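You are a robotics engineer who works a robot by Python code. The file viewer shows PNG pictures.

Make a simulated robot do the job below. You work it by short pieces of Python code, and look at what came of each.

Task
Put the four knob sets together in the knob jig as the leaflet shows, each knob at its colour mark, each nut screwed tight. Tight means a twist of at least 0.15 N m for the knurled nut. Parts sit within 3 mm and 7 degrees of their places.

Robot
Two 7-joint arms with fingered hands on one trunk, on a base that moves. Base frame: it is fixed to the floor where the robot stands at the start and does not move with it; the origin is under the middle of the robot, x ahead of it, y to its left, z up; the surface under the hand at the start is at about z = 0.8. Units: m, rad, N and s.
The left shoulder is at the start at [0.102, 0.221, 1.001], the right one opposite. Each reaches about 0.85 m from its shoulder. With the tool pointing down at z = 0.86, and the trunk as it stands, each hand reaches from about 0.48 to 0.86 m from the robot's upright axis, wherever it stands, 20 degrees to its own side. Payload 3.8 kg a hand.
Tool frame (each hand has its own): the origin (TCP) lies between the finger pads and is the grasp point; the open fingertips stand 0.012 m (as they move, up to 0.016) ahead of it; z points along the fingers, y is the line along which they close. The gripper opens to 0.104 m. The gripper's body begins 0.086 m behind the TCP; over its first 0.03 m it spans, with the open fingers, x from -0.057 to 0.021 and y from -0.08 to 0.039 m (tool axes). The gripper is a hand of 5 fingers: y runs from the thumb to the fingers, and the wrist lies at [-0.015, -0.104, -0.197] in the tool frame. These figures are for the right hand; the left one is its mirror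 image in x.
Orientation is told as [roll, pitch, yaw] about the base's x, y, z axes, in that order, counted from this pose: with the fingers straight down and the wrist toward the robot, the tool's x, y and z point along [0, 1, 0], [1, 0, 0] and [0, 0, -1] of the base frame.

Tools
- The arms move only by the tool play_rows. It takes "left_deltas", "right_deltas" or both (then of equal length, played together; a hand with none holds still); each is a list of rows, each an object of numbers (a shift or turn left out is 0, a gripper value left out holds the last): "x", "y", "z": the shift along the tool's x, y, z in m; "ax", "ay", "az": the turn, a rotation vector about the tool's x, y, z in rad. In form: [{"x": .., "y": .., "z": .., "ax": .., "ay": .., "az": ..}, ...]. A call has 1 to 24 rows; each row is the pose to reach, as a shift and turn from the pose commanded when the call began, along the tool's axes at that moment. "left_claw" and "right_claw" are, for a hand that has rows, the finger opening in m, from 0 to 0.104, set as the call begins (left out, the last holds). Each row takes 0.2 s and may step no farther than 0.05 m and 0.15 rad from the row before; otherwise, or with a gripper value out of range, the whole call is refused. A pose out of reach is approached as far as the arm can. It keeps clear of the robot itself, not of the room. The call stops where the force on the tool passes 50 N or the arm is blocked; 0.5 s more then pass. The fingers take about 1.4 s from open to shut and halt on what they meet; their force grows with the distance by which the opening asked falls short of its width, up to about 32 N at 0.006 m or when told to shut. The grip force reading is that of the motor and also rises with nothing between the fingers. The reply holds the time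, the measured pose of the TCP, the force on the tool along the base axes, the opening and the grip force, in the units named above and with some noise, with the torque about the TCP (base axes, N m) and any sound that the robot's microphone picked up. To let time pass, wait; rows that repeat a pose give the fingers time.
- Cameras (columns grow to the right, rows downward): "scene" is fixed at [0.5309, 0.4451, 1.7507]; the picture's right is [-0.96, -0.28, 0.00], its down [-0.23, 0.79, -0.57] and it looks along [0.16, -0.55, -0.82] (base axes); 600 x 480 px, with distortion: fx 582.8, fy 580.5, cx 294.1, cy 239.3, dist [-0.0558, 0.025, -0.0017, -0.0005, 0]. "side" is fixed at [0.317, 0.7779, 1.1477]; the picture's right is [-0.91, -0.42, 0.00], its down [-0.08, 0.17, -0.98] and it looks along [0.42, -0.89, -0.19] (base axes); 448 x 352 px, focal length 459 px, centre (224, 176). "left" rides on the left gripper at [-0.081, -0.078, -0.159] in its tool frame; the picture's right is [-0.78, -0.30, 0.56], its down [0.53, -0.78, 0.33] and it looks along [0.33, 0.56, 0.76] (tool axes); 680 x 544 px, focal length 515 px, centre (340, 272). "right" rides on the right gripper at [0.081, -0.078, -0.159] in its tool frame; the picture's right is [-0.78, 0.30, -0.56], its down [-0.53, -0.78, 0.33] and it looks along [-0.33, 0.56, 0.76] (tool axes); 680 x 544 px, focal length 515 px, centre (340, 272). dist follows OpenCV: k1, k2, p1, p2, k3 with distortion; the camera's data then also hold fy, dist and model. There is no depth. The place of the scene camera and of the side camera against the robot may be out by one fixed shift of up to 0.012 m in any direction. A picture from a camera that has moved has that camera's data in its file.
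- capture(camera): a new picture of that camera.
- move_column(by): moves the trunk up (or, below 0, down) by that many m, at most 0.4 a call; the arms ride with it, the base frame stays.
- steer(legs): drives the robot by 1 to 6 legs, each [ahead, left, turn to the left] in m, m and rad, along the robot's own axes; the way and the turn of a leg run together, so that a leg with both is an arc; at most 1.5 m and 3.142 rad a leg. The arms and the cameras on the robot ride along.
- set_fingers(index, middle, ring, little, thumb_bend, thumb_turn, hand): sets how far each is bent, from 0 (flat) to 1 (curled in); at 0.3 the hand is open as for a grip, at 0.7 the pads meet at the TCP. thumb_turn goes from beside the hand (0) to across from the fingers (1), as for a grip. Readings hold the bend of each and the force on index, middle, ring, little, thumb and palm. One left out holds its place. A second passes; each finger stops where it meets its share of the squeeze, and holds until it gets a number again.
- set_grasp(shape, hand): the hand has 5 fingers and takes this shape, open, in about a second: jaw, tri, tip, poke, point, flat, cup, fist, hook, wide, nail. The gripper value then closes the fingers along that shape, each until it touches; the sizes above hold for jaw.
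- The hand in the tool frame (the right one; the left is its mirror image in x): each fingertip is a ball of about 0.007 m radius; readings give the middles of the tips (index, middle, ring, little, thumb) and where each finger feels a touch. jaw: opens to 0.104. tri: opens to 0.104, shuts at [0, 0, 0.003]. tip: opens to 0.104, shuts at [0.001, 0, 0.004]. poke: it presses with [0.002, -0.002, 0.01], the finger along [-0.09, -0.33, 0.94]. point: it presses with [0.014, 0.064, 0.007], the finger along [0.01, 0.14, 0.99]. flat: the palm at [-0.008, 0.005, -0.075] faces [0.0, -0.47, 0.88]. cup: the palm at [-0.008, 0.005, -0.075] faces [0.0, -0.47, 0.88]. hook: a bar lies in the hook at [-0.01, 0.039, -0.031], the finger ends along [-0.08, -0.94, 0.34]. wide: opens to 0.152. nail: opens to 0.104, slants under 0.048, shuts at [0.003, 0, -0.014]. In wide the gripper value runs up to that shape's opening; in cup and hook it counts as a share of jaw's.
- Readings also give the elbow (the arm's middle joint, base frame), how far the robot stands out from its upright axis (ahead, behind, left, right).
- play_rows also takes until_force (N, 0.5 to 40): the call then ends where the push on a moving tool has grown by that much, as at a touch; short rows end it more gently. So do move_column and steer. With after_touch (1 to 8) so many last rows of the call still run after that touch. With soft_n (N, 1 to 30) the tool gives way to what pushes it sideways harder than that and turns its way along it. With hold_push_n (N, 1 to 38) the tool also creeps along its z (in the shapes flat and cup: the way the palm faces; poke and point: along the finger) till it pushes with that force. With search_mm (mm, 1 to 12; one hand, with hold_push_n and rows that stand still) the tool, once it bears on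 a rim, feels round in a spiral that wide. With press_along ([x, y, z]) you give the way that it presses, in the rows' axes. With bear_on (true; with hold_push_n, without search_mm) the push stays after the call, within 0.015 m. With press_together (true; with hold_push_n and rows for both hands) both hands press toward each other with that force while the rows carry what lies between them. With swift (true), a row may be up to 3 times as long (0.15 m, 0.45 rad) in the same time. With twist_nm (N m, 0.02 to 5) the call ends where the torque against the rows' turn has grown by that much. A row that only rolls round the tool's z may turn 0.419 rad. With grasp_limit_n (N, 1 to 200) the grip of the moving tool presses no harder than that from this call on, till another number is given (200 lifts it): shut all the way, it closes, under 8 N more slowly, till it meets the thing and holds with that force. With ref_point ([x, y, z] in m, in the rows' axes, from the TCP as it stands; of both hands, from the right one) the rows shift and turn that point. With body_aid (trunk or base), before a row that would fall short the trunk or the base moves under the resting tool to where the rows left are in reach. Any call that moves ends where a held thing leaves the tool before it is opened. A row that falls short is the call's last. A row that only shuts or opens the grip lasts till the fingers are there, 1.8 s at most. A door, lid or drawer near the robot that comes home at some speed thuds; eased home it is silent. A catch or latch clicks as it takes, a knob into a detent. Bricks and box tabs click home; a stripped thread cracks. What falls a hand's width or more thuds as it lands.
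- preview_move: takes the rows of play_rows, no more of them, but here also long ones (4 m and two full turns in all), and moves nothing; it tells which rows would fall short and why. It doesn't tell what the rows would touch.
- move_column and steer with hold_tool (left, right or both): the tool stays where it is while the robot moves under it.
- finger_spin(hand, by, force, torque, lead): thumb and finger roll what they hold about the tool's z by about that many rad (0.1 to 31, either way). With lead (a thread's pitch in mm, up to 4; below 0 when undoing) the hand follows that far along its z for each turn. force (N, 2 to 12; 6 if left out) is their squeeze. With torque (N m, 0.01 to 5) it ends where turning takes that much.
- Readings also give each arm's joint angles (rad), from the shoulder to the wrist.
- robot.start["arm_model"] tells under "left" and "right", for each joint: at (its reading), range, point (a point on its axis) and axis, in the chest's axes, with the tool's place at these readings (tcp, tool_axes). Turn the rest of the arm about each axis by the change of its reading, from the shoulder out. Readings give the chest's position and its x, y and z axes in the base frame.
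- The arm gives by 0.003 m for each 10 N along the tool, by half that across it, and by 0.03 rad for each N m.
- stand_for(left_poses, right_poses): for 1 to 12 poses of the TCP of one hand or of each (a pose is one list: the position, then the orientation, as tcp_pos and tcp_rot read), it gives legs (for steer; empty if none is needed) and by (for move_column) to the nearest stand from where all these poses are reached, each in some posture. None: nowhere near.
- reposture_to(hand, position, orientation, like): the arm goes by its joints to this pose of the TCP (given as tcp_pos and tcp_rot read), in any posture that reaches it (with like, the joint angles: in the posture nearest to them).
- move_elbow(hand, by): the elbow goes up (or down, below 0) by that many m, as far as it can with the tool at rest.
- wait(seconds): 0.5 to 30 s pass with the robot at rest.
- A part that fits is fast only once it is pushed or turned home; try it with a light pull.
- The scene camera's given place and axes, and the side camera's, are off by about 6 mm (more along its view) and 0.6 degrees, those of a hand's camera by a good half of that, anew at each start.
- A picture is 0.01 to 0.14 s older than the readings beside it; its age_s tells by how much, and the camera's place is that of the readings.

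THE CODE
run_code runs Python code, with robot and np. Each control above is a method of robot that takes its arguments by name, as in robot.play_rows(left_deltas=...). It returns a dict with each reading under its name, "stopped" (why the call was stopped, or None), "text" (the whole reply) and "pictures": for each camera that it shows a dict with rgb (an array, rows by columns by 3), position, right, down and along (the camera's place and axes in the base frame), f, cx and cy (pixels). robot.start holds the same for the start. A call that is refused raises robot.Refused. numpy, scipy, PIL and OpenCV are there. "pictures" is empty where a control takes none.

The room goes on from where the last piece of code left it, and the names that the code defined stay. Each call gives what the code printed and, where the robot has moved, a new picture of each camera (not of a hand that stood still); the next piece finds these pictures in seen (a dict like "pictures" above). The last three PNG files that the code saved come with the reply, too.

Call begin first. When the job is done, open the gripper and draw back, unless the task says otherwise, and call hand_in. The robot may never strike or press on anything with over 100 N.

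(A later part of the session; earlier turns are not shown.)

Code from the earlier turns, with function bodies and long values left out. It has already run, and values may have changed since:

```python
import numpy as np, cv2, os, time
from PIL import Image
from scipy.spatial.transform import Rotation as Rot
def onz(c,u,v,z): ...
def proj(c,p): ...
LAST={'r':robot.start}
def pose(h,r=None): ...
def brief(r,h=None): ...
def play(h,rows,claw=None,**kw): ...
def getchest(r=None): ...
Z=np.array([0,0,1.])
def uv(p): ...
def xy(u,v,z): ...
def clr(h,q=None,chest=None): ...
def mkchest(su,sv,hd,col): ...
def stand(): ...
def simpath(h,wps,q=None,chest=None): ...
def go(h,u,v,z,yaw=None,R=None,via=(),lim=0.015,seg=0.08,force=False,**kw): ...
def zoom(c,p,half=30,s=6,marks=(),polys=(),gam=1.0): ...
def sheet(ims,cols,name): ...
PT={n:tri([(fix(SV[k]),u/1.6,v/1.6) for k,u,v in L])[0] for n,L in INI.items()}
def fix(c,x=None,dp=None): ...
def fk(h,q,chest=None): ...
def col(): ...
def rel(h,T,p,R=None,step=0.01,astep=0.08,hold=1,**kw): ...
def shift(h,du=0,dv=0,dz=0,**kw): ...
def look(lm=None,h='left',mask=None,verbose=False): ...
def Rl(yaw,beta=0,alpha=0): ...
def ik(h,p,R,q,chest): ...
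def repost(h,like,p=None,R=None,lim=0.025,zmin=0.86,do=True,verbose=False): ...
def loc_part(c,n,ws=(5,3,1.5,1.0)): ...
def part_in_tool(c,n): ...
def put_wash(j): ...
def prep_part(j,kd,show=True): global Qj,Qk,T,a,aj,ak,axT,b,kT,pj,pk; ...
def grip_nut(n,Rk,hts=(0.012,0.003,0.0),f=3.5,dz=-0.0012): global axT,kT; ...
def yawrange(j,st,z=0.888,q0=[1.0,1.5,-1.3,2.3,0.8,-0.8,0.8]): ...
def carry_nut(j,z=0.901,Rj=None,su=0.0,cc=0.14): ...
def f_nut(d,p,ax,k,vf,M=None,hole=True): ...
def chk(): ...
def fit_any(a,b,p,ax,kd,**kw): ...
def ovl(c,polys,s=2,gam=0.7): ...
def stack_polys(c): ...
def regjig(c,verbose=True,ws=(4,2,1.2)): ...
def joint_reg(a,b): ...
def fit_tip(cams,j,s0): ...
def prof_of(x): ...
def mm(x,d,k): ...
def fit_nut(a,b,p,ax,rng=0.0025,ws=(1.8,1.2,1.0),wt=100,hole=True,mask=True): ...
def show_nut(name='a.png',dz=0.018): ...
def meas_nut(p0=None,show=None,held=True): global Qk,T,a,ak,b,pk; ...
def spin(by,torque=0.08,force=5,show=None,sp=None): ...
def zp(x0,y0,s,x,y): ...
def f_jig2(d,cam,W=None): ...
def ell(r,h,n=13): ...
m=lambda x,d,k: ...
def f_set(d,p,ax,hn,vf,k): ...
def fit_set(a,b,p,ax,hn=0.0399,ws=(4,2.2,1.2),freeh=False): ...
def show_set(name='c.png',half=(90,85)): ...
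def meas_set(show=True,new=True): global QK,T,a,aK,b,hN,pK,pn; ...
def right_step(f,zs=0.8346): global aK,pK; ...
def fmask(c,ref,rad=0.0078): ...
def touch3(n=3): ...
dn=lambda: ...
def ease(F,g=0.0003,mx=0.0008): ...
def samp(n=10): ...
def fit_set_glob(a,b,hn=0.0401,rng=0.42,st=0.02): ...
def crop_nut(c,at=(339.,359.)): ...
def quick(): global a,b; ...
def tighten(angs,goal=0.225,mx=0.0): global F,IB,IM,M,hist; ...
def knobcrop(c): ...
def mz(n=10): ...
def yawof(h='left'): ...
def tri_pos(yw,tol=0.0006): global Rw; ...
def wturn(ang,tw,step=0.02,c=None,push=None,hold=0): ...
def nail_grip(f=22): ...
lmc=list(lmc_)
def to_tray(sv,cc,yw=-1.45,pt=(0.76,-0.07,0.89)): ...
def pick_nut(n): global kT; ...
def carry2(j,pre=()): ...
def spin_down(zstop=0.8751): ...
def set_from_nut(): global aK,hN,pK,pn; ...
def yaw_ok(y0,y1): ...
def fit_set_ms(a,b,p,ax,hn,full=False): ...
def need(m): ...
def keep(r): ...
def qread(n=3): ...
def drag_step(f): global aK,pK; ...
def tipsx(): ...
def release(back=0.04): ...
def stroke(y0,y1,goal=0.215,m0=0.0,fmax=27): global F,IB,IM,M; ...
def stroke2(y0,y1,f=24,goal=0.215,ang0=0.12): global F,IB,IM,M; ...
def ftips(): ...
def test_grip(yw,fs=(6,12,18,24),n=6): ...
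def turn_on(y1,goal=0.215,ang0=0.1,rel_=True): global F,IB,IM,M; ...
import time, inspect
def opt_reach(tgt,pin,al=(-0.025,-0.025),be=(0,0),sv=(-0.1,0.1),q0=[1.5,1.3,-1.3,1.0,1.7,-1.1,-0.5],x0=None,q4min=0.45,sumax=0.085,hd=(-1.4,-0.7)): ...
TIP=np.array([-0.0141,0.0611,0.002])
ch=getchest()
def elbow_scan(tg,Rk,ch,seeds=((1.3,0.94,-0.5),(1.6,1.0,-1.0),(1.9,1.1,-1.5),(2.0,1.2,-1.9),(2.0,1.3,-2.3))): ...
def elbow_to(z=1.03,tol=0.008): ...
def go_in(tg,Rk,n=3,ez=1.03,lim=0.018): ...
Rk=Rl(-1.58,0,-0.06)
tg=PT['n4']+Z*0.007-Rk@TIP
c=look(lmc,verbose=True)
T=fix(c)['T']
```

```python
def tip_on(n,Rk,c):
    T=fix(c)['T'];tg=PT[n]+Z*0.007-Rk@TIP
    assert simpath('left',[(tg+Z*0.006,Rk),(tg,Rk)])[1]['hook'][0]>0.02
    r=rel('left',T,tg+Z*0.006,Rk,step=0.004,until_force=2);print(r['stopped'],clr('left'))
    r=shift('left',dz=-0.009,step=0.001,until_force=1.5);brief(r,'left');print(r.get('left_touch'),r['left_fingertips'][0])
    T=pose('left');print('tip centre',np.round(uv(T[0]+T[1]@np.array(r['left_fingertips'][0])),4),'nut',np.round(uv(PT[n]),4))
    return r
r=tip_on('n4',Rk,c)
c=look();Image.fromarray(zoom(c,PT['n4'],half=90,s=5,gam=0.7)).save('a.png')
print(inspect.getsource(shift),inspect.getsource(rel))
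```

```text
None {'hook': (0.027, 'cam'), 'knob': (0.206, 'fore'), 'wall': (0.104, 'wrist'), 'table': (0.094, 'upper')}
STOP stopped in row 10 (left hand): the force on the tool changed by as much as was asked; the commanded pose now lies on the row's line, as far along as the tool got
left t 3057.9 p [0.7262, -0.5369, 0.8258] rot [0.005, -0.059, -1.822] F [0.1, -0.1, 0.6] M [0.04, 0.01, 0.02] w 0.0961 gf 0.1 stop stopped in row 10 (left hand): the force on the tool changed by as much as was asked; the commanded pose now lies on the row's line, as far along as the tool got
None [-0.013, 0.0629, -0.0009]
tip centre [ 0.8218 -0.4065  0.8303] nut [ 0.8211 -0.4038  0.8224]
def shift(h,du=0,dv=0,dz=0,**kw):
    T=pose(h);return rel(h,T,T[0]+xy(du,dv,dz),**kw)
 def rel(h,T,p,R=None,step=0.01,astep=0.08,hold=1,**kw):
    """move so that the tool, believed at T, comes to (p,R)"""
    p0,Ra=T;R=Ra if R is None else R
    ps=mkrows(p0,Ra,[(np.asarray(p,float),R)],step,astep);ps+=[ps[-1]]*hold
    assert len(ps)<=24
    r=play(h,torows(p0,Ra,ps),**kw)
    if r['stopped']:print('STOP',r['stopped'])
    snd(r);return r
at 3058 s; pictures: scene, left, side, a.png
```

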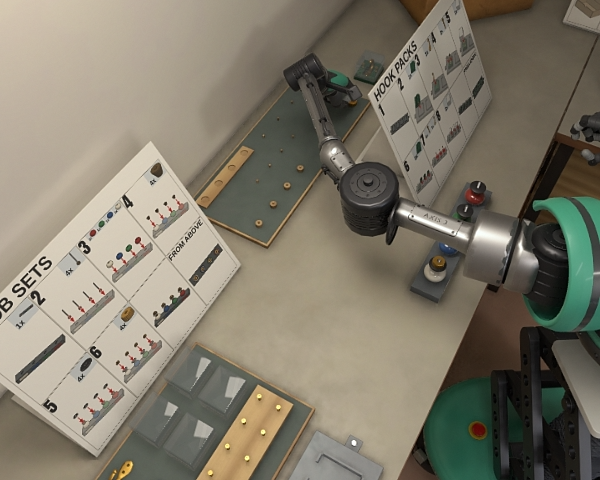

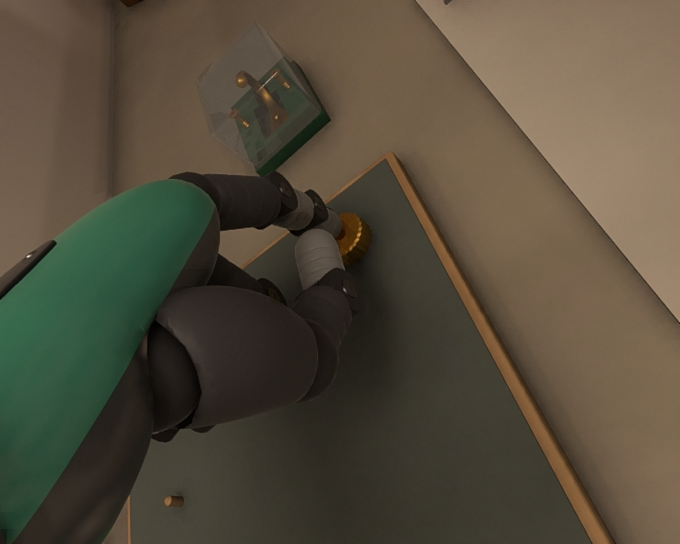

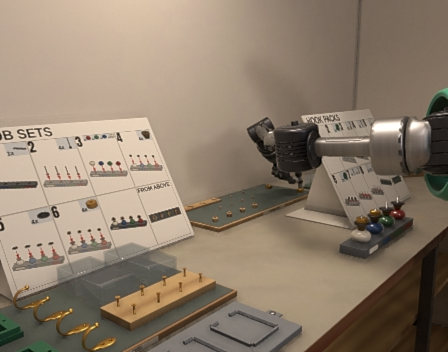

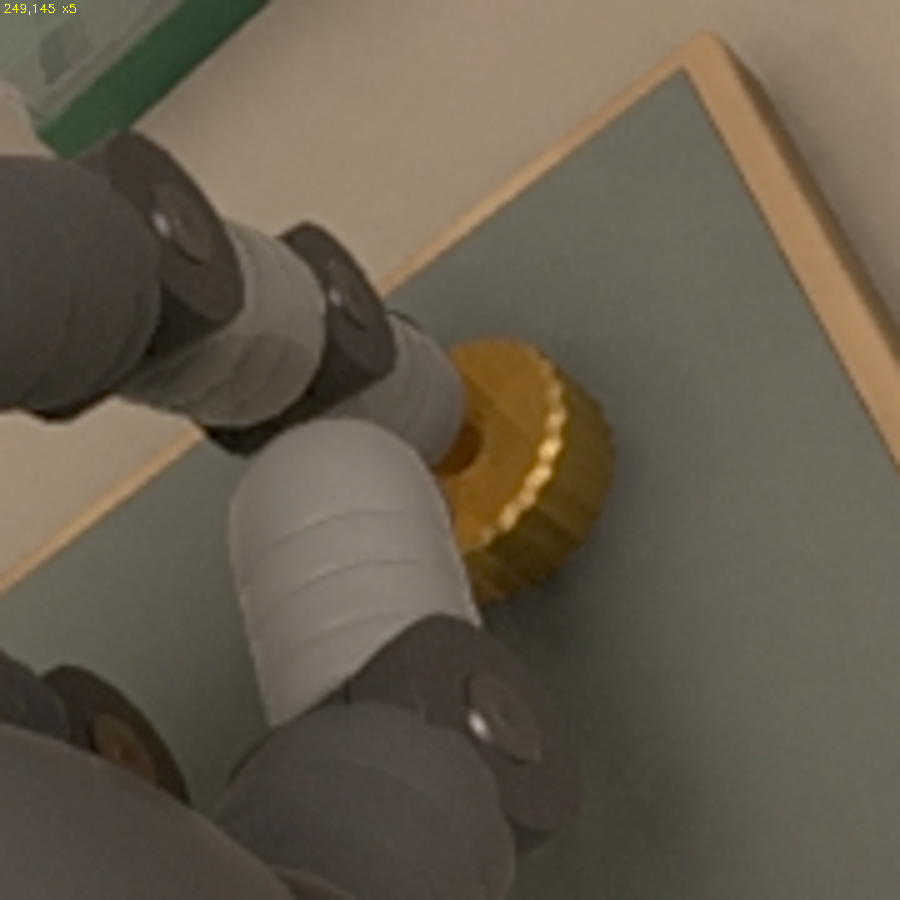

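```python
def drag(du,dv,push=1.5,step=0.002):
    p0,Ra=pose('left');r=rel('left',(p0,Ra),p0+xy(du,dv,0),step=step,hold=0,hold_push_n=push,press_along=(Ra.T@-Z).tolist())
    T=pose('left');tp=T[0]+T[1]@np.array(r['left_fingertips'][0])
    print('tip',np.round(uv(tp),4),r['left_fingertips'][0],'F',r['left_force'],r.get('left_touch'),clr('left')['hook']);return tp
tp=drag(0.004,0.016)
c=look();Image.fromarray(zoom(c,tp-Z*0.007,half=90,s=5,gam=0.7)).save('a.png')
```

```text
tip [ 0.8254 -0.3901  0.8276] [-0.0138, 0.0626, -0.0006] F [0.8, 0.1, 1.3] [[-0.0176, 0.0684, 0.005], None, None, None, None] (0.032, 'cam')
at 3061 s; pictures: scene, left, side, a.png
```

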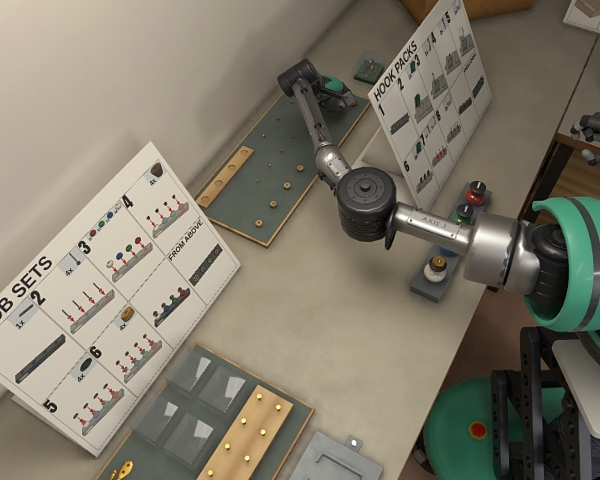

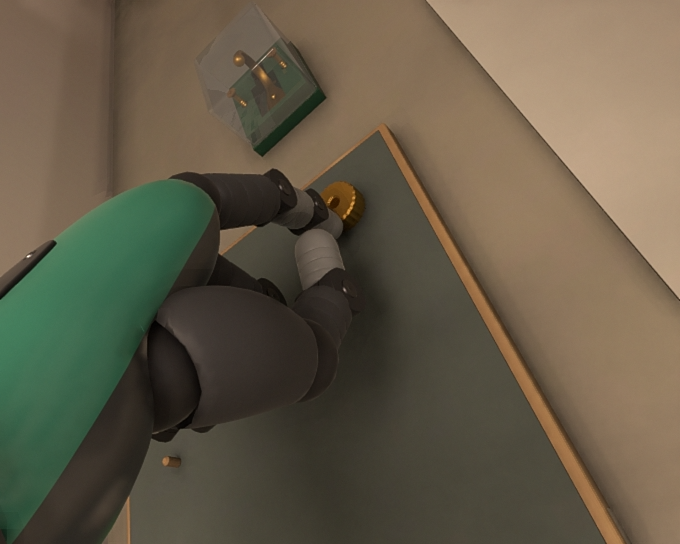

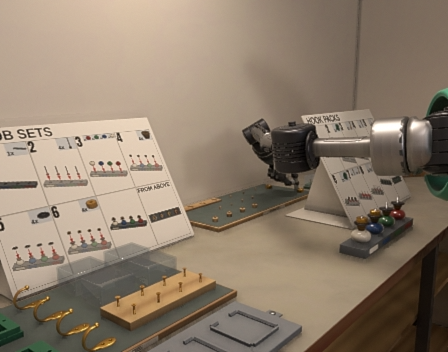

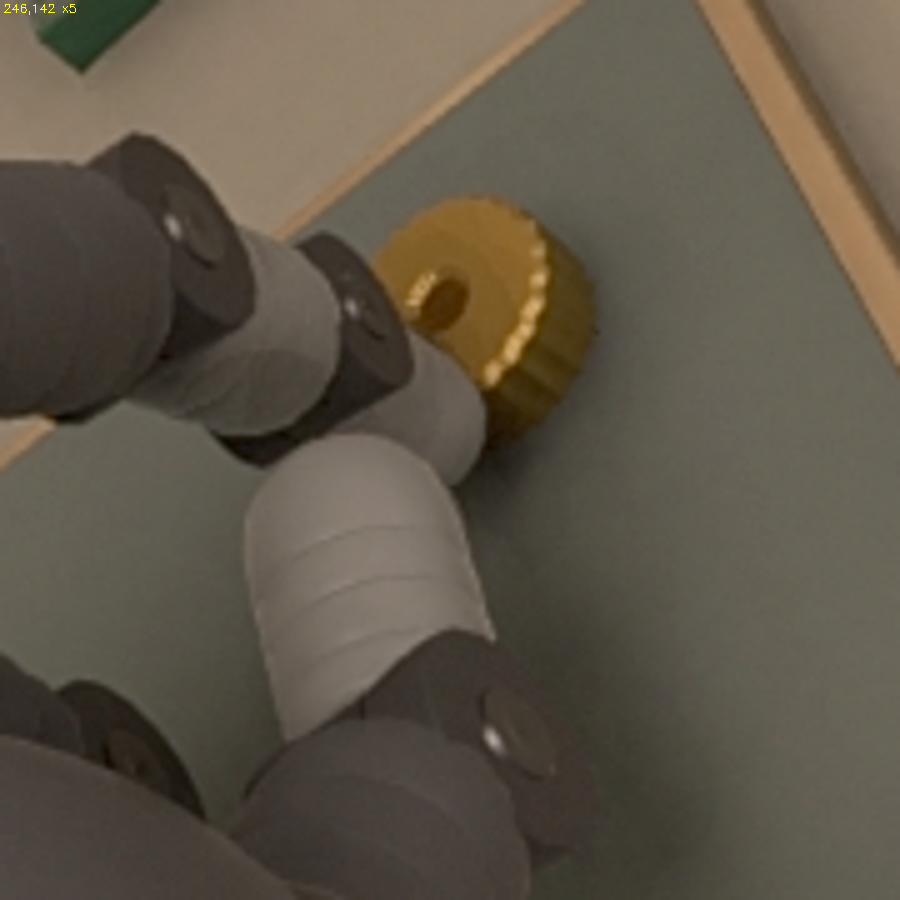

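```python
r=shift('left',dz=0.004,step=0.001);r=shift('left',dv=0.03,dz=0.028,step=0.008)
print([ (k,v) for k,v in r.items() if 'bend' in k])
c=look(['n4'],verbose=True);k,p=part_in_tool(c,'n4')
c=look();Image.fromarray(zoom(c,PT['n4'],half=120,s=4,gam=0.7)).save('a.png')
r=keep(robot.set_fingers(index=0.25,middle=0.25,hand='left'));print(r['left_fingertips'],[ (k,v) for k,v in r.items() if 'bend' in k])
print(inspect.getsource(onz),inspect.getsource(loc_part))
```

```text
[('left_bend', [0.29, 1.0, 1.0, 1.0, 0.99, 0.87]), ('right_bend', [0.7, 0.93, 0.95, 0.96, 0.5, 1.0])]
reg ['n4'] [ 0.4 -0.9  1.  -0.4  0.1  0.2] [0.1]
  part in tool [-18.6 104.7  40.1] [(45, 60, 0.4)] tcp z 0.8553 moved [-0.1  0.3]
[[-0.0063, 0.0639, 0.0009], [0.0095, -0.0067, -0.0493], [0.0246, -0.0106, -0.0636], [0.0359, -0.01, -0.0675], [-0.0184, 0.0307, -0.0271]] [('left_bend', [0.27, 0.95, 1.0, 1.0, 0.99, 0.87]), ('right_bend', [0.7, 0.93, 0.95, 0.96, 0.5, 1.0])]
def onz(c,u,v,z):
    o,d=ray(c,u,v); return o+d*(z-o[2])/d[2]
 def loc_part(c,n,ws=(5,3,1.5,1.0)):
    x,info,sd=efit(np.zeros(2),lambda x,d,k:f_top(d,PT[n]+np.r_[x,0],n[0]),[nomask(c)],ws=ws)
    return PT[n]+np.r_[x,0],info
at 3066 s; pictures: scene, left, side, a.png
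```

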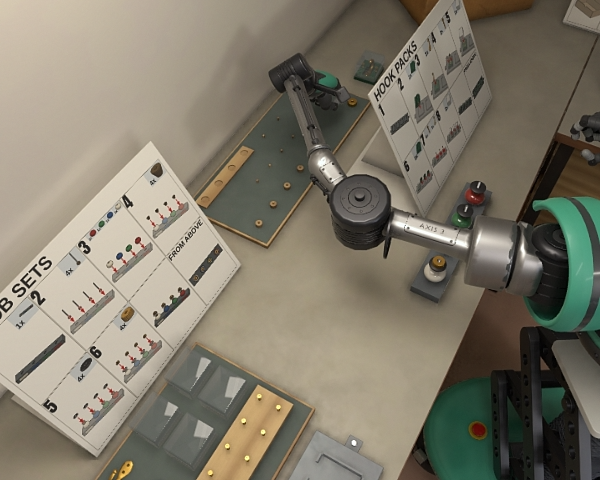

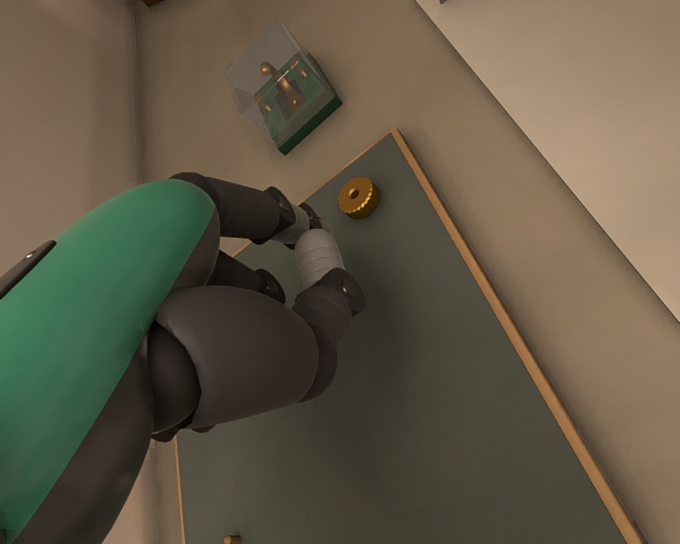

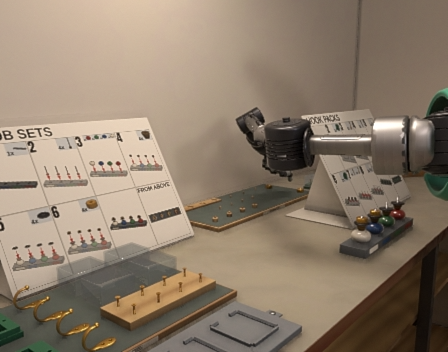

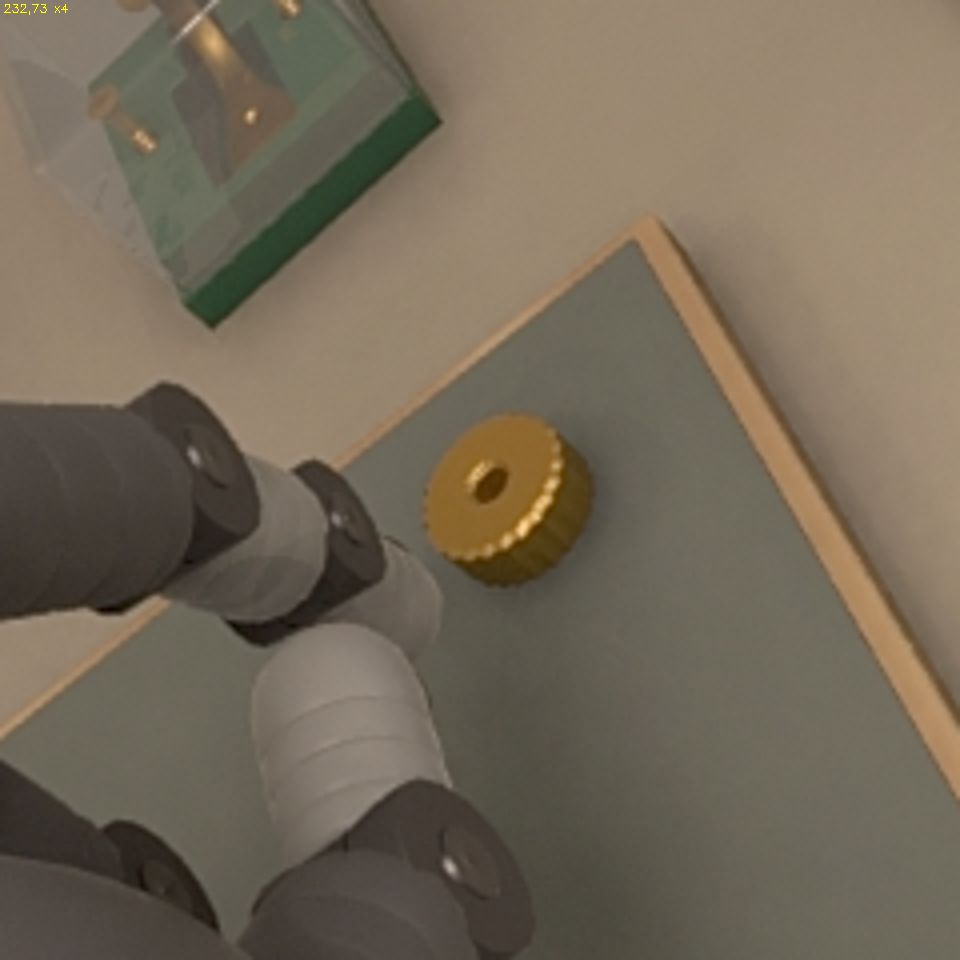

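```python
print('rim',[np.round(uv(onz(c,232+x/4,73+y/4,0.8135)),4) for x,y in ((635,242),(345,468),(10,745))],'box',np.round(uv(onz(c,232+212/4,73+327/4,0.80)),3),np.round(uv(onz(c,232+440/4,73+122/4,0.80)),3))
r=keep(robot.set_grasp(shape='jaw',hand='left'));print(r['left_fingertips'],r['left_bend'],r['left_force'])
r=keep(robot.set_fingers(index=0.25,middle=0.25,ring=0.95,little=0.95,thumb_bend=0.5,thumb_turn=0.3,hand='left'));print(r['left_fingertips'],r['left_bend'])
r=keep(robot.wait(seconds=1));print(r['left_fingertips'],r['left_bend'],r['left_finger forces'])
```

```text
rim [array([ 0.7909, -0.4296,  0.8135]), array([ 0.8441, -0.4298,  0.8135]), array([ 0.915 , -0.427 ,  0.8135])] box [ 0.864 -0.496  0.8  ] [ 0.812 -0.499  0.8  ]
[[-0.0065, 0.0546, 0.0041], [0.0113, 0.0535, 0.0041], [0.0268, 0.0549, 0.0026], [0.0438, 0.0485, -0.0152], [-0.0007, -0.0572, 0.0023]] [0.32, 0.34, 0.33, 0.4, 0.35, 0.97] [0.3, -0.4, -0.4]
[[-0.0062, 0.0557, 0.0041], [0.0109, 0.065, 0.0023], [0.033, 0.0438, 0.0032], [0.0459, 0.0358, -0.0111], [-0.0098, -0.039, 0.0043]] [0.32, 0.27, 0.41, 0.49, 0.43, 0.94]
[[-0.0061, 0.0574, 0.0034], [0.0109, 0.065, 0.0023], [0.0313, 0.0303, 0.0028], [0.0462, 0.0229, -0.0104], [-0.0131, -0.0358, 0.0025]] [0.32, 0.27, 0.51, 0.58, 0.47, 0.93] [0.0, 0.1, 0.0, 0.1, 0.0, 0.0]
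at 3069 s; pictures: scene, left, side
```

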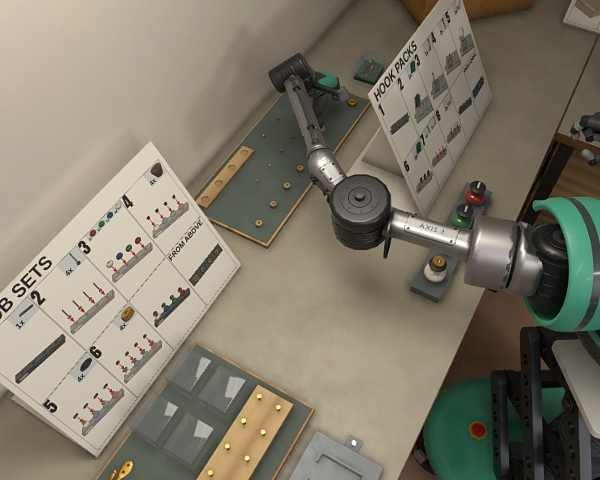

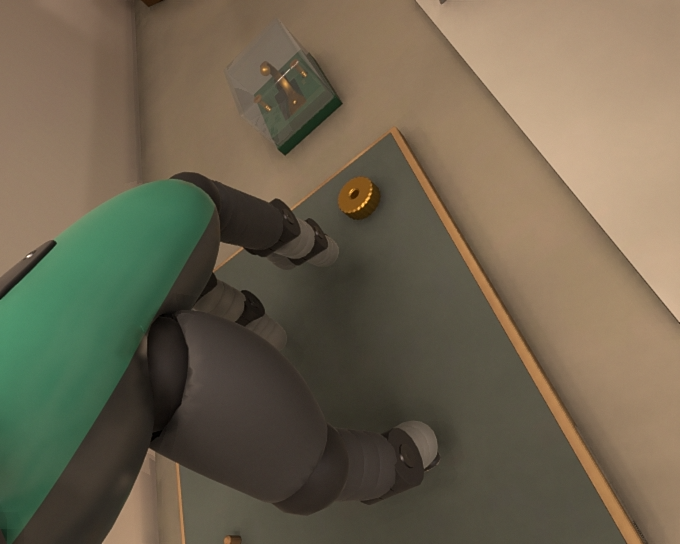

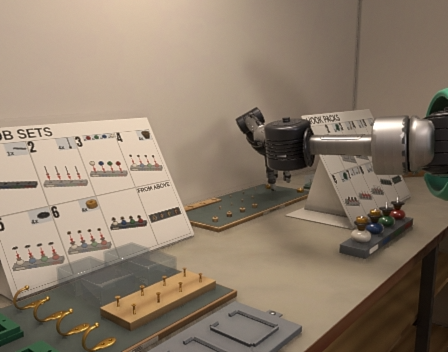

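```python
r=play('left',[{}],grasp_limit_n=30)
for i in range(2):
    r=keep(robot.set_fingers(index=0.25,middle=0.25,ring=0.95,little=0.95,thumb_bend=0.5,thumb_turn=0.3,hand='left'))
    r=keep(robot.wait(seconds=2));print(r['left_fingertips'],r['left_bend'],r['left_finger forces'])
```

```text
[[-0.0069, 0.0616, 0.0008], [0.0108, 0.0683, 0.0016], [0.0241, -0.0146, -0.054], [0.0345, -0.0129, -0.0589], [-0.0807, -0.0259, -0.0305]] [0.27, 0.25, 0.95, 0.95, 0.54, 0.47] [0.1, 0.1, 0.0, 0.1, 0.1, 0.0]
[[-0.0069, 0.0616, 0.0008], [0.0108, 0.0683, 0.0016], [0.0241, -0.0146, -0.054], [0.0345, -0.0129, -0.0589], [-0.088, -0.0218, -0.0389]] [0.27, 0.25, 0.95, 0.95, 0.41, 0.4] [0.0, 0.0, 0.1, 0.1, 0.1, 0.0]
at 3077 s; pictures: scene, left, side
```

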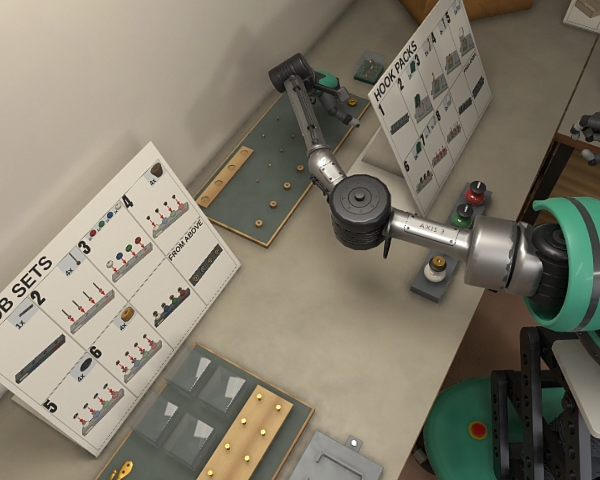

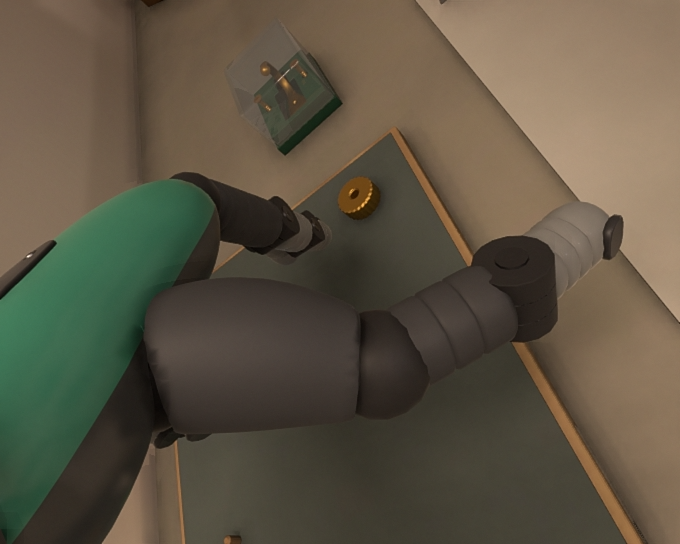

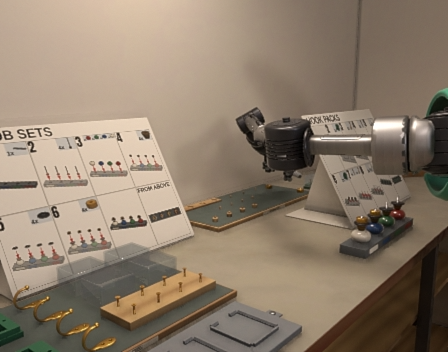

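```python
r=keep(robot.set_fingers(index=0.19,middle=0.24,thumb_bend=0.9,thumb_turn=0.65,hand='left'))
r=keep(robot.wait(seconds=2));print(r['left_fingertips'],r['left_bend'],r['left_finger forces'])
tp=np.array(r['left_fingertips']);MID=(tp[0]+tp[1])/2;e=(tp[1]-tp[0])[:2];dd=np.linalg.norm(e);nrm=np.array([e[1],-e[0],0])/dd
RK=MID+nrm*(np.sqrt(0.0179**2-(dd/2)**2)+0.0025);print(MID,nrm,RK)
ch=getchest()
for n,yws in (('n4',(-1.55,-1.65,-1.75,-1.85)),('n3',(-1.0,-1.1,-1.2,-1.3))):
    for al in (-0.06,-0.15):
        for yw in yws:
            Rk=Rl(yw,0,al);tg=PT[n]-Rk@RK;print(n,al,yw,end='');elbow_scan(tg,Rk,ch,seeds=((1.9,1.1,-1.5),))
```

```text
[[-0.0082, 0.0737, -0.0055], [0.0117, 0.0707, 0.0016], [0.0241, -0.0146, -0.054], [0.0345, -0.0129, -0.0589], [-0.0324, 0.0253, -0.0219]] [0.2, 0.24, 0.95, 0.95, 0.9, 0.76] [0.0, 0.1, 0.1, 0.0, 0.0, 0.0]
[ 0.0017  0.0722 -0.0019] [-0.1491 -0.9888  0.    ] [-0.0008  0.0551 -0.0019]
n4 -0.06 -1.55    [ 1.72  1.16 -1.49  1.03  2.04 -0.98 -0.82] elbow [0.605 0.004 1.026] 0.0 {'hook': (0.011, 'cam'), 'knob': (0.207, 'fore'), 'wall': (0.12, 'wrist'), 'table': (0.101, 'upper')}
n4 -0.06 -1.65    [ 1.71  1.09 -1.46  0.89  2.1  -1.08 -0.99] elbow [ 0.605 -0.015  1.023] 0.0 {'hook': (0.026, 'cam'), 'knob': (0.212, 'fore'), 'wall': (0.105, 'wrist'), 'table': (0.099, 'upper')}
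n4 -0.06 -1.75    [ 1.72  1.   -1.45  0.71  2.15 -1.19 -1.16] elbow [ 0.603 -0.042  1.022] 0.0 {'hook': (0.03, 'fore'), 'knob': (0.223, 'fore'), 'wall': (0.089, 'wrist'), 'table': (0.096, 'upper')}
n4 -0.06 -1.85    [ 1.74  0.84 -1.44  0.41  2.18 -1.34 -1.36] elbow [ 0.594 -0.087  1.023] 0.0 {'hook': (0.009, 'fore'), 'knob': (0.247, 'fore'), 'wall': (0.075, 'wrist'), 'table': (0.096, 'upper')}
n4 -0.15 -1.55    [ 1.66  1.2  -1.45  1.07  2.13 -0.9  -0.9 ] elbow [0.604 0.018 1.02 ] 0.0 {'hook': (0.01, 'cam'), 'knob': (0.195, 'fore'), 'wall': (0.122, 'wrist'), 'table': (0.085, 'wrist')}
n4 -0.15 -1.65    [ 1.65  1.13 -1.42  0.92  2.2  -1.02 -1.06] elbow [ 0.605 -0.002  1.017] 0.0 {'hook': (0.027, 'cam'), 'knob': (0.199, 'fore'), 'wall': (0.105, 'wrist'), 'table': (0.084, 'wrist')}
n4 -0.15 -1.75    [ 1.66  1.04 -1.41  0.74  2.24 -1.15 -1.22] elbow [ 0.604 -0.03   1.015] 0.0 {'hook': (0.041, 'fore'), 'knob': (0.209, 'fore'), 'wall': (0.088, 'wrist'), 'table': (0.083, 'wrist')}
n4 -0.15 -1.85    [ 1.7   0.87 -1.4   0.42  2.27 -1.32 -1.41] elbow [ 0.596 -0.078  1.015] 0.0 {'hook': (0.019, 'fore'), 'knob': (0.232, 'fore'), 'wall': (0.072, 'wrist'), 'table': (0.082, 'wrist')}
n3 -0.06 -1.0    [ 1.79  1.09 -1.6   0.9   1.75 -0.8  -0.24] elbow [ 0.606 -0.015  1.032] 0.0 {'hook': (0.033, 'fore'), 'knob': (0.215, 'fore'), 'wall': (0.052, 'lit'), 'table': (0.103, 'upper')}
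n3 -0.06 -1.1    [ 1.76  1.05 -1.55  0.78  1.88 -0.85 -0.47] elbow [ 0.605 -0.027  1.028] 0.0 {'hook': (0.038, 'fore'), 'knob': (0.215, 'fore'), 'wall': (0.046, 'lit'), 'table': (0.1, 'upper')}
n3 -0.06 -1.2    [ 1.75  0.98 -1.5   0.62  1.98 -0.94 -0.7 ] elbow [ 0.603 -0.047  1.025] 0.0 {'hook': (0.036, 'fore'), 'knob': (0.22, 'fore'), 'wall': (0.04, 'lit'), 'table': (0.098, 'upper')}
n3 -0.06 -1.3    [ 1.76  0.78 -1.44  0.2   2.08 -1.09 -1.02] elbow [ 0.588 -0.106  1.025] 0.0002 {'hook': (0.01, 'fore'), 'knob': (0.245, 'fore'), 'wall': (0.035, 'lit'), 'table': (0.097, 'upper')}
n3 -0.15 -1.0    [ 1.75  1.16 -1.59  1.01  1.75 -0.68 -0.22] elbow [0.605 0.006 1.027] 0.0 {'hook': (0.042, 'fore'), 'knob': (0.202, 'fore'), 'wall': (0.054, 'lit'), 'table': (0.093, 'wrist')}
n3 -0.15 -1.1    [ 1.71  1.13 -1.53  0.89  1.91 -0.73 -0.48] elbow [ 0.605 -0.005  1.023] 0.0 {'hook': (0.047, 'fore'), 'knob': (0.2, 'fore'), 'wall': (0.048, 'lit'), 'table': (0.09, 'wrist')}
n3 -0.15 -1.2    [ 1.69  1.07 -1.47  0.74  2.04 -0.82 -0.72] elbow [ 0.605 -0.022  1.019] 0.0 {'hook': (0.051, 'fore'), 'knob': (0.201, 'fore'), 'wall': (0.042, 'lit'), 'table': (0.087, 'wrist')}
n3 -0.15 -1.3    [ 1.69  0.96 -1.42  0.51  2.13 -0.96 -0.96] elbow [ 0.601 -0.053  1.016] 0.0 {'hook': (0.042, 'fore'), 'knob': (0.21, 'fore'), 'wall': (0.036, 'lit'), 'table': (0.085, 'wrist')}
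at 3080 s; pictures: scene, left, side
```

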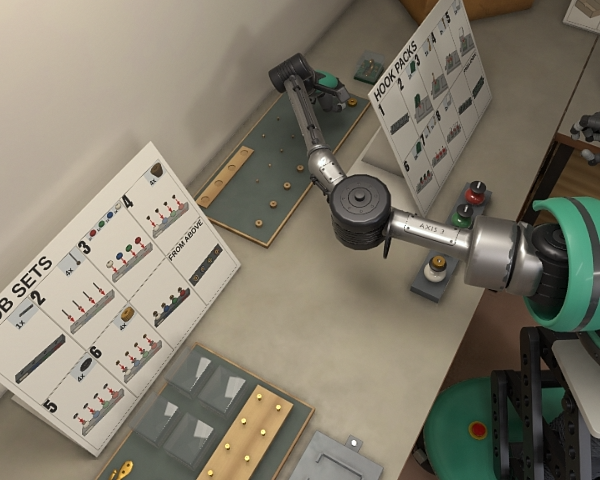

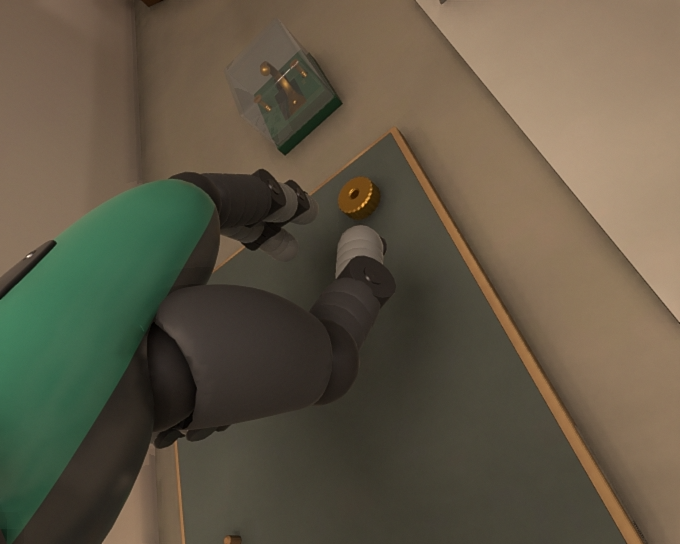

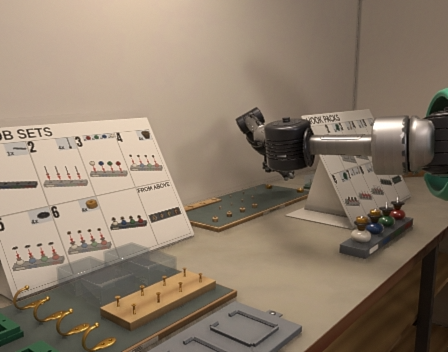

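```python
r=keep(robot.set_fingers(index=0.30,middle=0.30,hand='left'))
r=keep(robot.wait(seconds=1.5));print(r['left_fingertips'],r['left_bend'],r['left_finger forces'])
def rake_geo(gap=0.0025):
    tp=np.array(LAST['r']['left_fingertips']);MID=(tp[0]+tp[1])/2;e=(tp[1]-tp[0]);dd=np.linalg.norm(e[:2]);nrm=np.array([e[1],-e[0],0])/dd
    return MID,e,nrm,np.sqrt(0.0179**2-(dd/2)**2)+gap
print(rake_geo())
```

```text
[[-0.006, 0.0579, 0.0033], [0.0113, 0.0587, 0.0044], [0.0241, -0.0146, -0.054], [0.0345, -0.0129, -0.0589], [-0.0324, 0.0253, -0.0219]] [0.3, 0.3, 0.95, 0.95, 0.9, 0.76] [0.0, 0.0, 0.0, 0.0, 0.0, 0.0]
(array([0.0026, 0.0583, 0.0039]), array([0.0173, 0.0008, 0.0011]), array([ 0.0462, -0.9989,  0.    ]), np.float64(0.018166125877191207))
at 3082 s; pictures: scene, left, side
```

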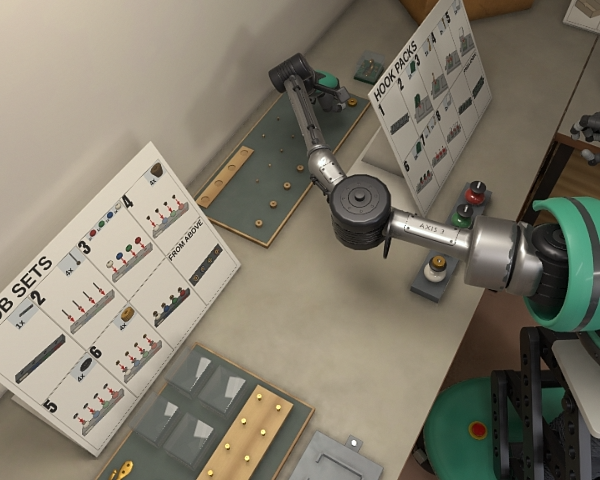

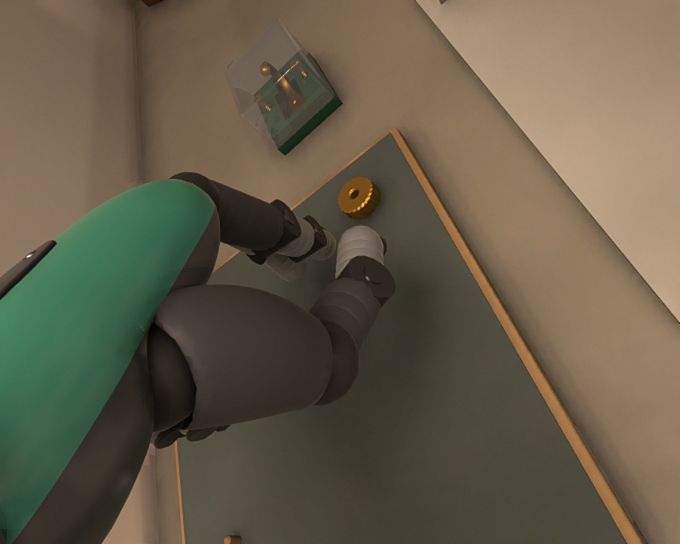

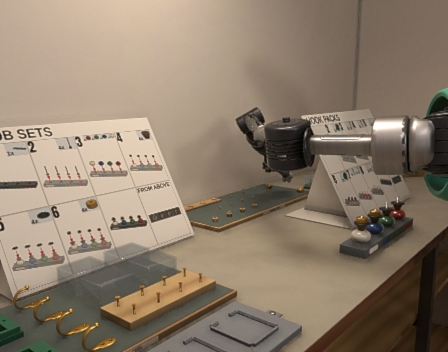

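```python
def rake_tg(p,Rk,gap=0.0025,zc=0.8209):
    MID,e,nrm,d=rake_geo(gap);w=Rk@nrm;w[2]=0;w/=np.linalg.norm(w)
    m=p-w*d;m[2]=zc;return m-Rk@MID,w
for n,yws in (('n4',(-1.65,-1.72,-1.8)),('n3',(-1.1,-1.2,-1.3))):
    for al in (-0.15,-0.25):
        for yw in yws:
            Rk=Rl(yw,0,al);tg,w=rake_tg(PT[n],Rk);print(n,al,yw,np.round(uv(tg),3),end='');elbow_scan(tg,Rk,ch,seeds=((1.9,1.1,-1.5),))
```

```text
n4 -0.15 -1.65 [ 0.821 -0.364  0.816]    [ 1.66  1.11 -1.43  0.93  2.18 -1.01 -1.03] elbow [ 0.605 -0.009  1.017] 0.0 {'hook': (0.022, 'cam'), 'knob': (0.207, 'fore'), 'wall': (0.11, 'wrist'), 'table': (0.088, 'wrist')}
n4 -0.15 -1.72 [ 0.824 -0.364  0.816]    [ 1.67  1.05 -1.41  0.81  2.21 -1.09 -1.14] elbow [ 0.604 -0.026  1.016] 0.0 {'hook': (0.033, 'cam'), 'knob': (0.213, 'fore'), 'wall': (0.099, 'wrist'), 'table': (0.087, 'wrist')}
n4 -0.15 -1.8 [ 0.827 -0.364  0.816]    [ 1.68  0.97 -1.4   0.65  2.24 -1.2  -1.27] elbow [ 0.601 -0.051  1.016] 0.0 {'hook': (0.026, 'fore'), 'knob': (0.224, 'fore'), 'wall': (0.087, 'wrist'), 'table': (0.087, 'wrist')}
n4 -0.25 -1.65 [ 0.821 -0.364  0.81 ]    [ 1.59  1.14 -1.38  0.95  2.3  -0.94 -1.13] elbow [0.604 0.003 1.009] 0.0 {'hook': (0.022, 'cam'), 'knob': (0.194, 'fore'), 'wall': (0.11, 'wrist'), 'table': (0.066, 'wrist')}
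n4 -0.25 -1.72 [ 0.823 -0.364  0.81 ]    [ 1.6   1.08 -1.37  0.83  2.33 -1.04 -1.23] elbow [ 0.604 -0.015  1.007] 0.0 {'hook': (0.034, 'cam'), 'knob': (0.199, 'fore'), 'wall': (0.098, 'wrist'), 'table': (0.066, 'wrist')}
n4 -0.25 -1.8 [ 0.827 -0.365  0.81 ]    [ 1.62  0.99 -1.36  0.65  2.35 -1.17 -1.35] elbow [ 0.602 -0.041  1.006] 0.0 {'hook': (0.037, 'fore'), 'knob': (0.21, 'fore'), 'wall': (0.085, 'wrist'), 'table': (0.065, 'wrist')}
n3 -0.15 -1.1 [ 0.906 -0.354  0.816]    [ 1.73  1.07 -1.53  0.82  1.92 -0.75 -0.49] elbow [ 0.605 -0.022  1.023] 0.0 {'hook': (0.037, 'fore'), 'knob': (0.211, 'fore'), 'wall': (0.046, 'lit'), 'table': (0.094, 'wrist')}
n3 -0.15 -1.2 [ 0.91  -0.352  0.816]    [ 1.71  1.01 -1.47  0.67  2.03 -0.84 -0.73] elbow [ 0.603 -0.04   1.019] 0.0 {'hook': (0.039, 'fore'), 'knob': (0.215, 'fore'), 'wall': (0.041, 'lit'), 'table': (0.091, 'wrist')}
n3 -0.15 -1.3 [ 0.914 -0.351  0.816]    [ 1.71  0.88 -1.42  0.4   2.13 -0.98 -0.98] elbow [ 0.597 -0.076  1.018] 0.0 {'hook': (0.025, 'fore'), 'knob': (0.228, 'fore'), 'wall': (0.036, 'lit'), 'table': (0.089, 'wrist')}
n3 -0.25 -1.1 [ 0.907 -0.355  0.81 ]    [ 1.66  1.14 -1.5   0.92  1.98 -0.61 -0.53] elbow [ 0.605 -0.001  1.016] 0.0 {'hook': (0.047, 'fore'), 'knob': (0.196, 'fore'), 'wall': (0.048, 'lit'), 'table': (0.073, 'wrist')}
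n3 -0.25 -1.2 [ 0.91  -0.353  0.81 ]    [ 1.63  1.08 -1.43  0.78  2.12 -0.72 -0.78] elbow [ 0.604 -0.016  1.011] 0.0 {'hook': (0.05, 'fore'), 'knob': (0.196, 'fore'), 'wall': (0.043, 'lit'), 'table': (0.069, 'wrist')}
n3 -0.25 -1.3 [ 0.914 -0.351  0.81 ]    [ 1.63  0.99 -1.38  0.57  2.22 -0.86 -1.01] elbow [ 0.602 -0.044  1.008] 0.0 {'hook': (0.046, 'fore'), 'knob': (0.203, 'fore'), 'wall': (0.038, 'lit'), 'table': (0.067, 'wrist')}
at 3082 s; pictures: none, as the robot has not moved
```

```python
Rk=Rl(-1.73,0,-0.15);tg,w=rake_tg(PT['n4'],Rk,gap=0.002)
go_in(tg+Z*0.022+xy(0,0.025,0),Rk,2,ez=1.025)
c=look(['n4'],verbose=True);k,p=part_in_tool(c,'n4');T=fix(c)['T'];tg,w=rake_tg(p,Rk,gap=0.002)
r=rel('left',T,tg+Z*0.014,Rk,step=0.004,until_force=1.5);print(clr('left'),r['left_joint angles'])
c=look();Image.fromarray(zoom(c,PT['n4'],half=90,s=5,gam=0.7)).save('a.png')
```

```text
left at [ 0.8325 -0.3178  0.8457] -1.649 {'hook': (0.032, 'cam'), 'knob': (0.19, 'fore'), 'wall': (0.099, 'wrist'), 'table': (0.098, 'upper')} q [1.564, 1.19, -1.162, 0.981, 2.002, -1.164, -0.974]
  elbow 1.014 -> 1.0252 None [1.656, 1.201, -1.312, 0.979, 2.073, -1.134, -0.99] {'hook': (0.033, 'cam'), 'knob': (0.192, 'fore'), 'wall': (0.099, 'wrist'), 'table': (0.102, 'upper')}
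left at [ 0.8236 -0.3368  0.8361] -1.737 {'hook': (0.035, 'cam'), 'knob': (0.197, 'fore'), 'wall': (0.096, 'wrist'), 'table': (0.096, 'upper')} q [1.621, 1.136, -1.281, 0.902, 2.14, -1.157, -1.114]
no landmarks
Traceback (most recent call last):
  File "code22", line 52, in efit
    o=model(x,cf(x,c,k),k)
  File "code171", line 7, in <lambda>
    x,info,sd=efit(np.zeros(2),lambda x,d,k:f_top(d,PT[n]+np.r_[x,0],n[0]),[nomask(c)],ws=ws)
                                            ~~~~~^^^^^^^^^^^^^^^^^^^^^^^^^
  File "code171", line 3, in f_top
    L=[f_circle(d,p,PR[kd]['r'],ax,N=40)]
       ~~~~~~~~^^^^^^^^^^^^^^^^^^^^^^^^^
  File "code22", line 31, in f_circle
    P=p+r*(np.cos(t)[:,None]*a+np.sin(t)[:,None]*b);q=proj(d,P);return q,nrm(np.roll(q,1,0)-np.roll(q,-1,0))
                                                                         ~~~^^^^^^^^^^^^^^^^^^^^^^^^^^^^^^^^
TypeError: 'numpy.ndarray' object is not callable
at 3085 s; pictures: scene, left, side
```

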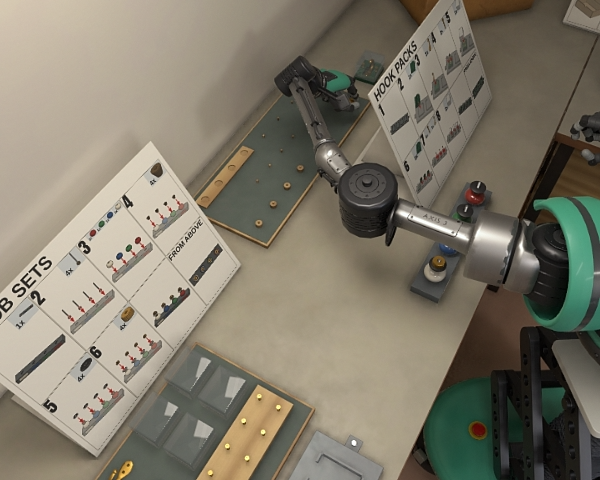

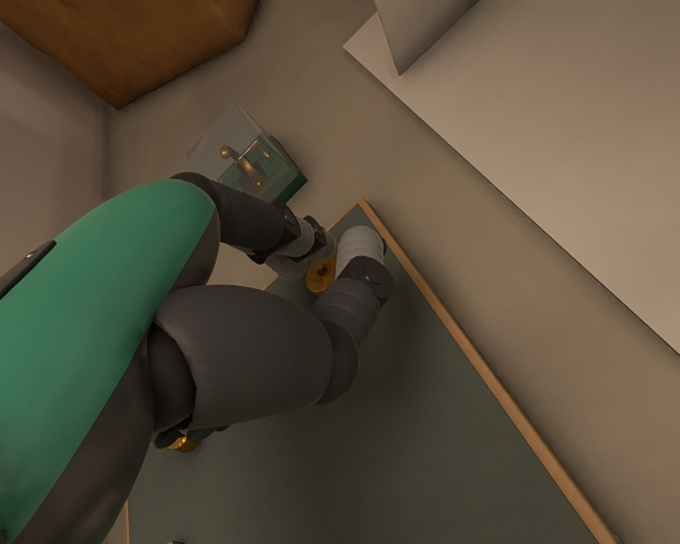

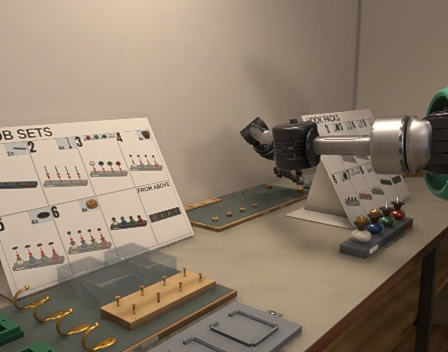

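```python
import linecache
def nrm(t):
    n=np.stack([t[:,1],-t[:,0]],1);return n/np.linalg.norm(n,axis=1)[:,None]
c=look(['n4'],verbose=True);T=fix(c)['T'];tg,w_=rake_tg(PT['n4'],Rk,gap=0.002)
print(proj(fix(c),PT['n4'][None]))
im0=zoom(c,PT['n4'],half=60,s=6,gam=0.7)
r=rel('left',T,tg+Z*0.015,Rk,step=0.004,until_force=1.5);print(clr('left'),r['left_joint angles'])
c=look();T=pose('left');tps=np.array(r['left_fingertips']);print([np.round(uv(T[0]+T[1]@tps[i]),4) for i in (0,1,4)])
sheet([im0,zoom(c,PT['n4'],half=60,s=6,gam=0.7)],2,'a.png')
```

```text
no landmarks
[[320.1831 271.5014]]
{'hook': (0.034, 'cam'), 'knob': (0.213, 'fore'), 'wall': (0.097, 'wrist'), 'table': (0.091, 'upper')} [1.63, 1.051, -1.276, 0.82, 2.112, -1.147, -1.105]
[array([ 0.808 , -0.4207,  0.8377]), array([ 0.8249, -0.4244,  0.8367]), array([ 0.7874, -0.381 ,  0.8576])]
at 3088 s; pictures: scene, left, side, a.png
```

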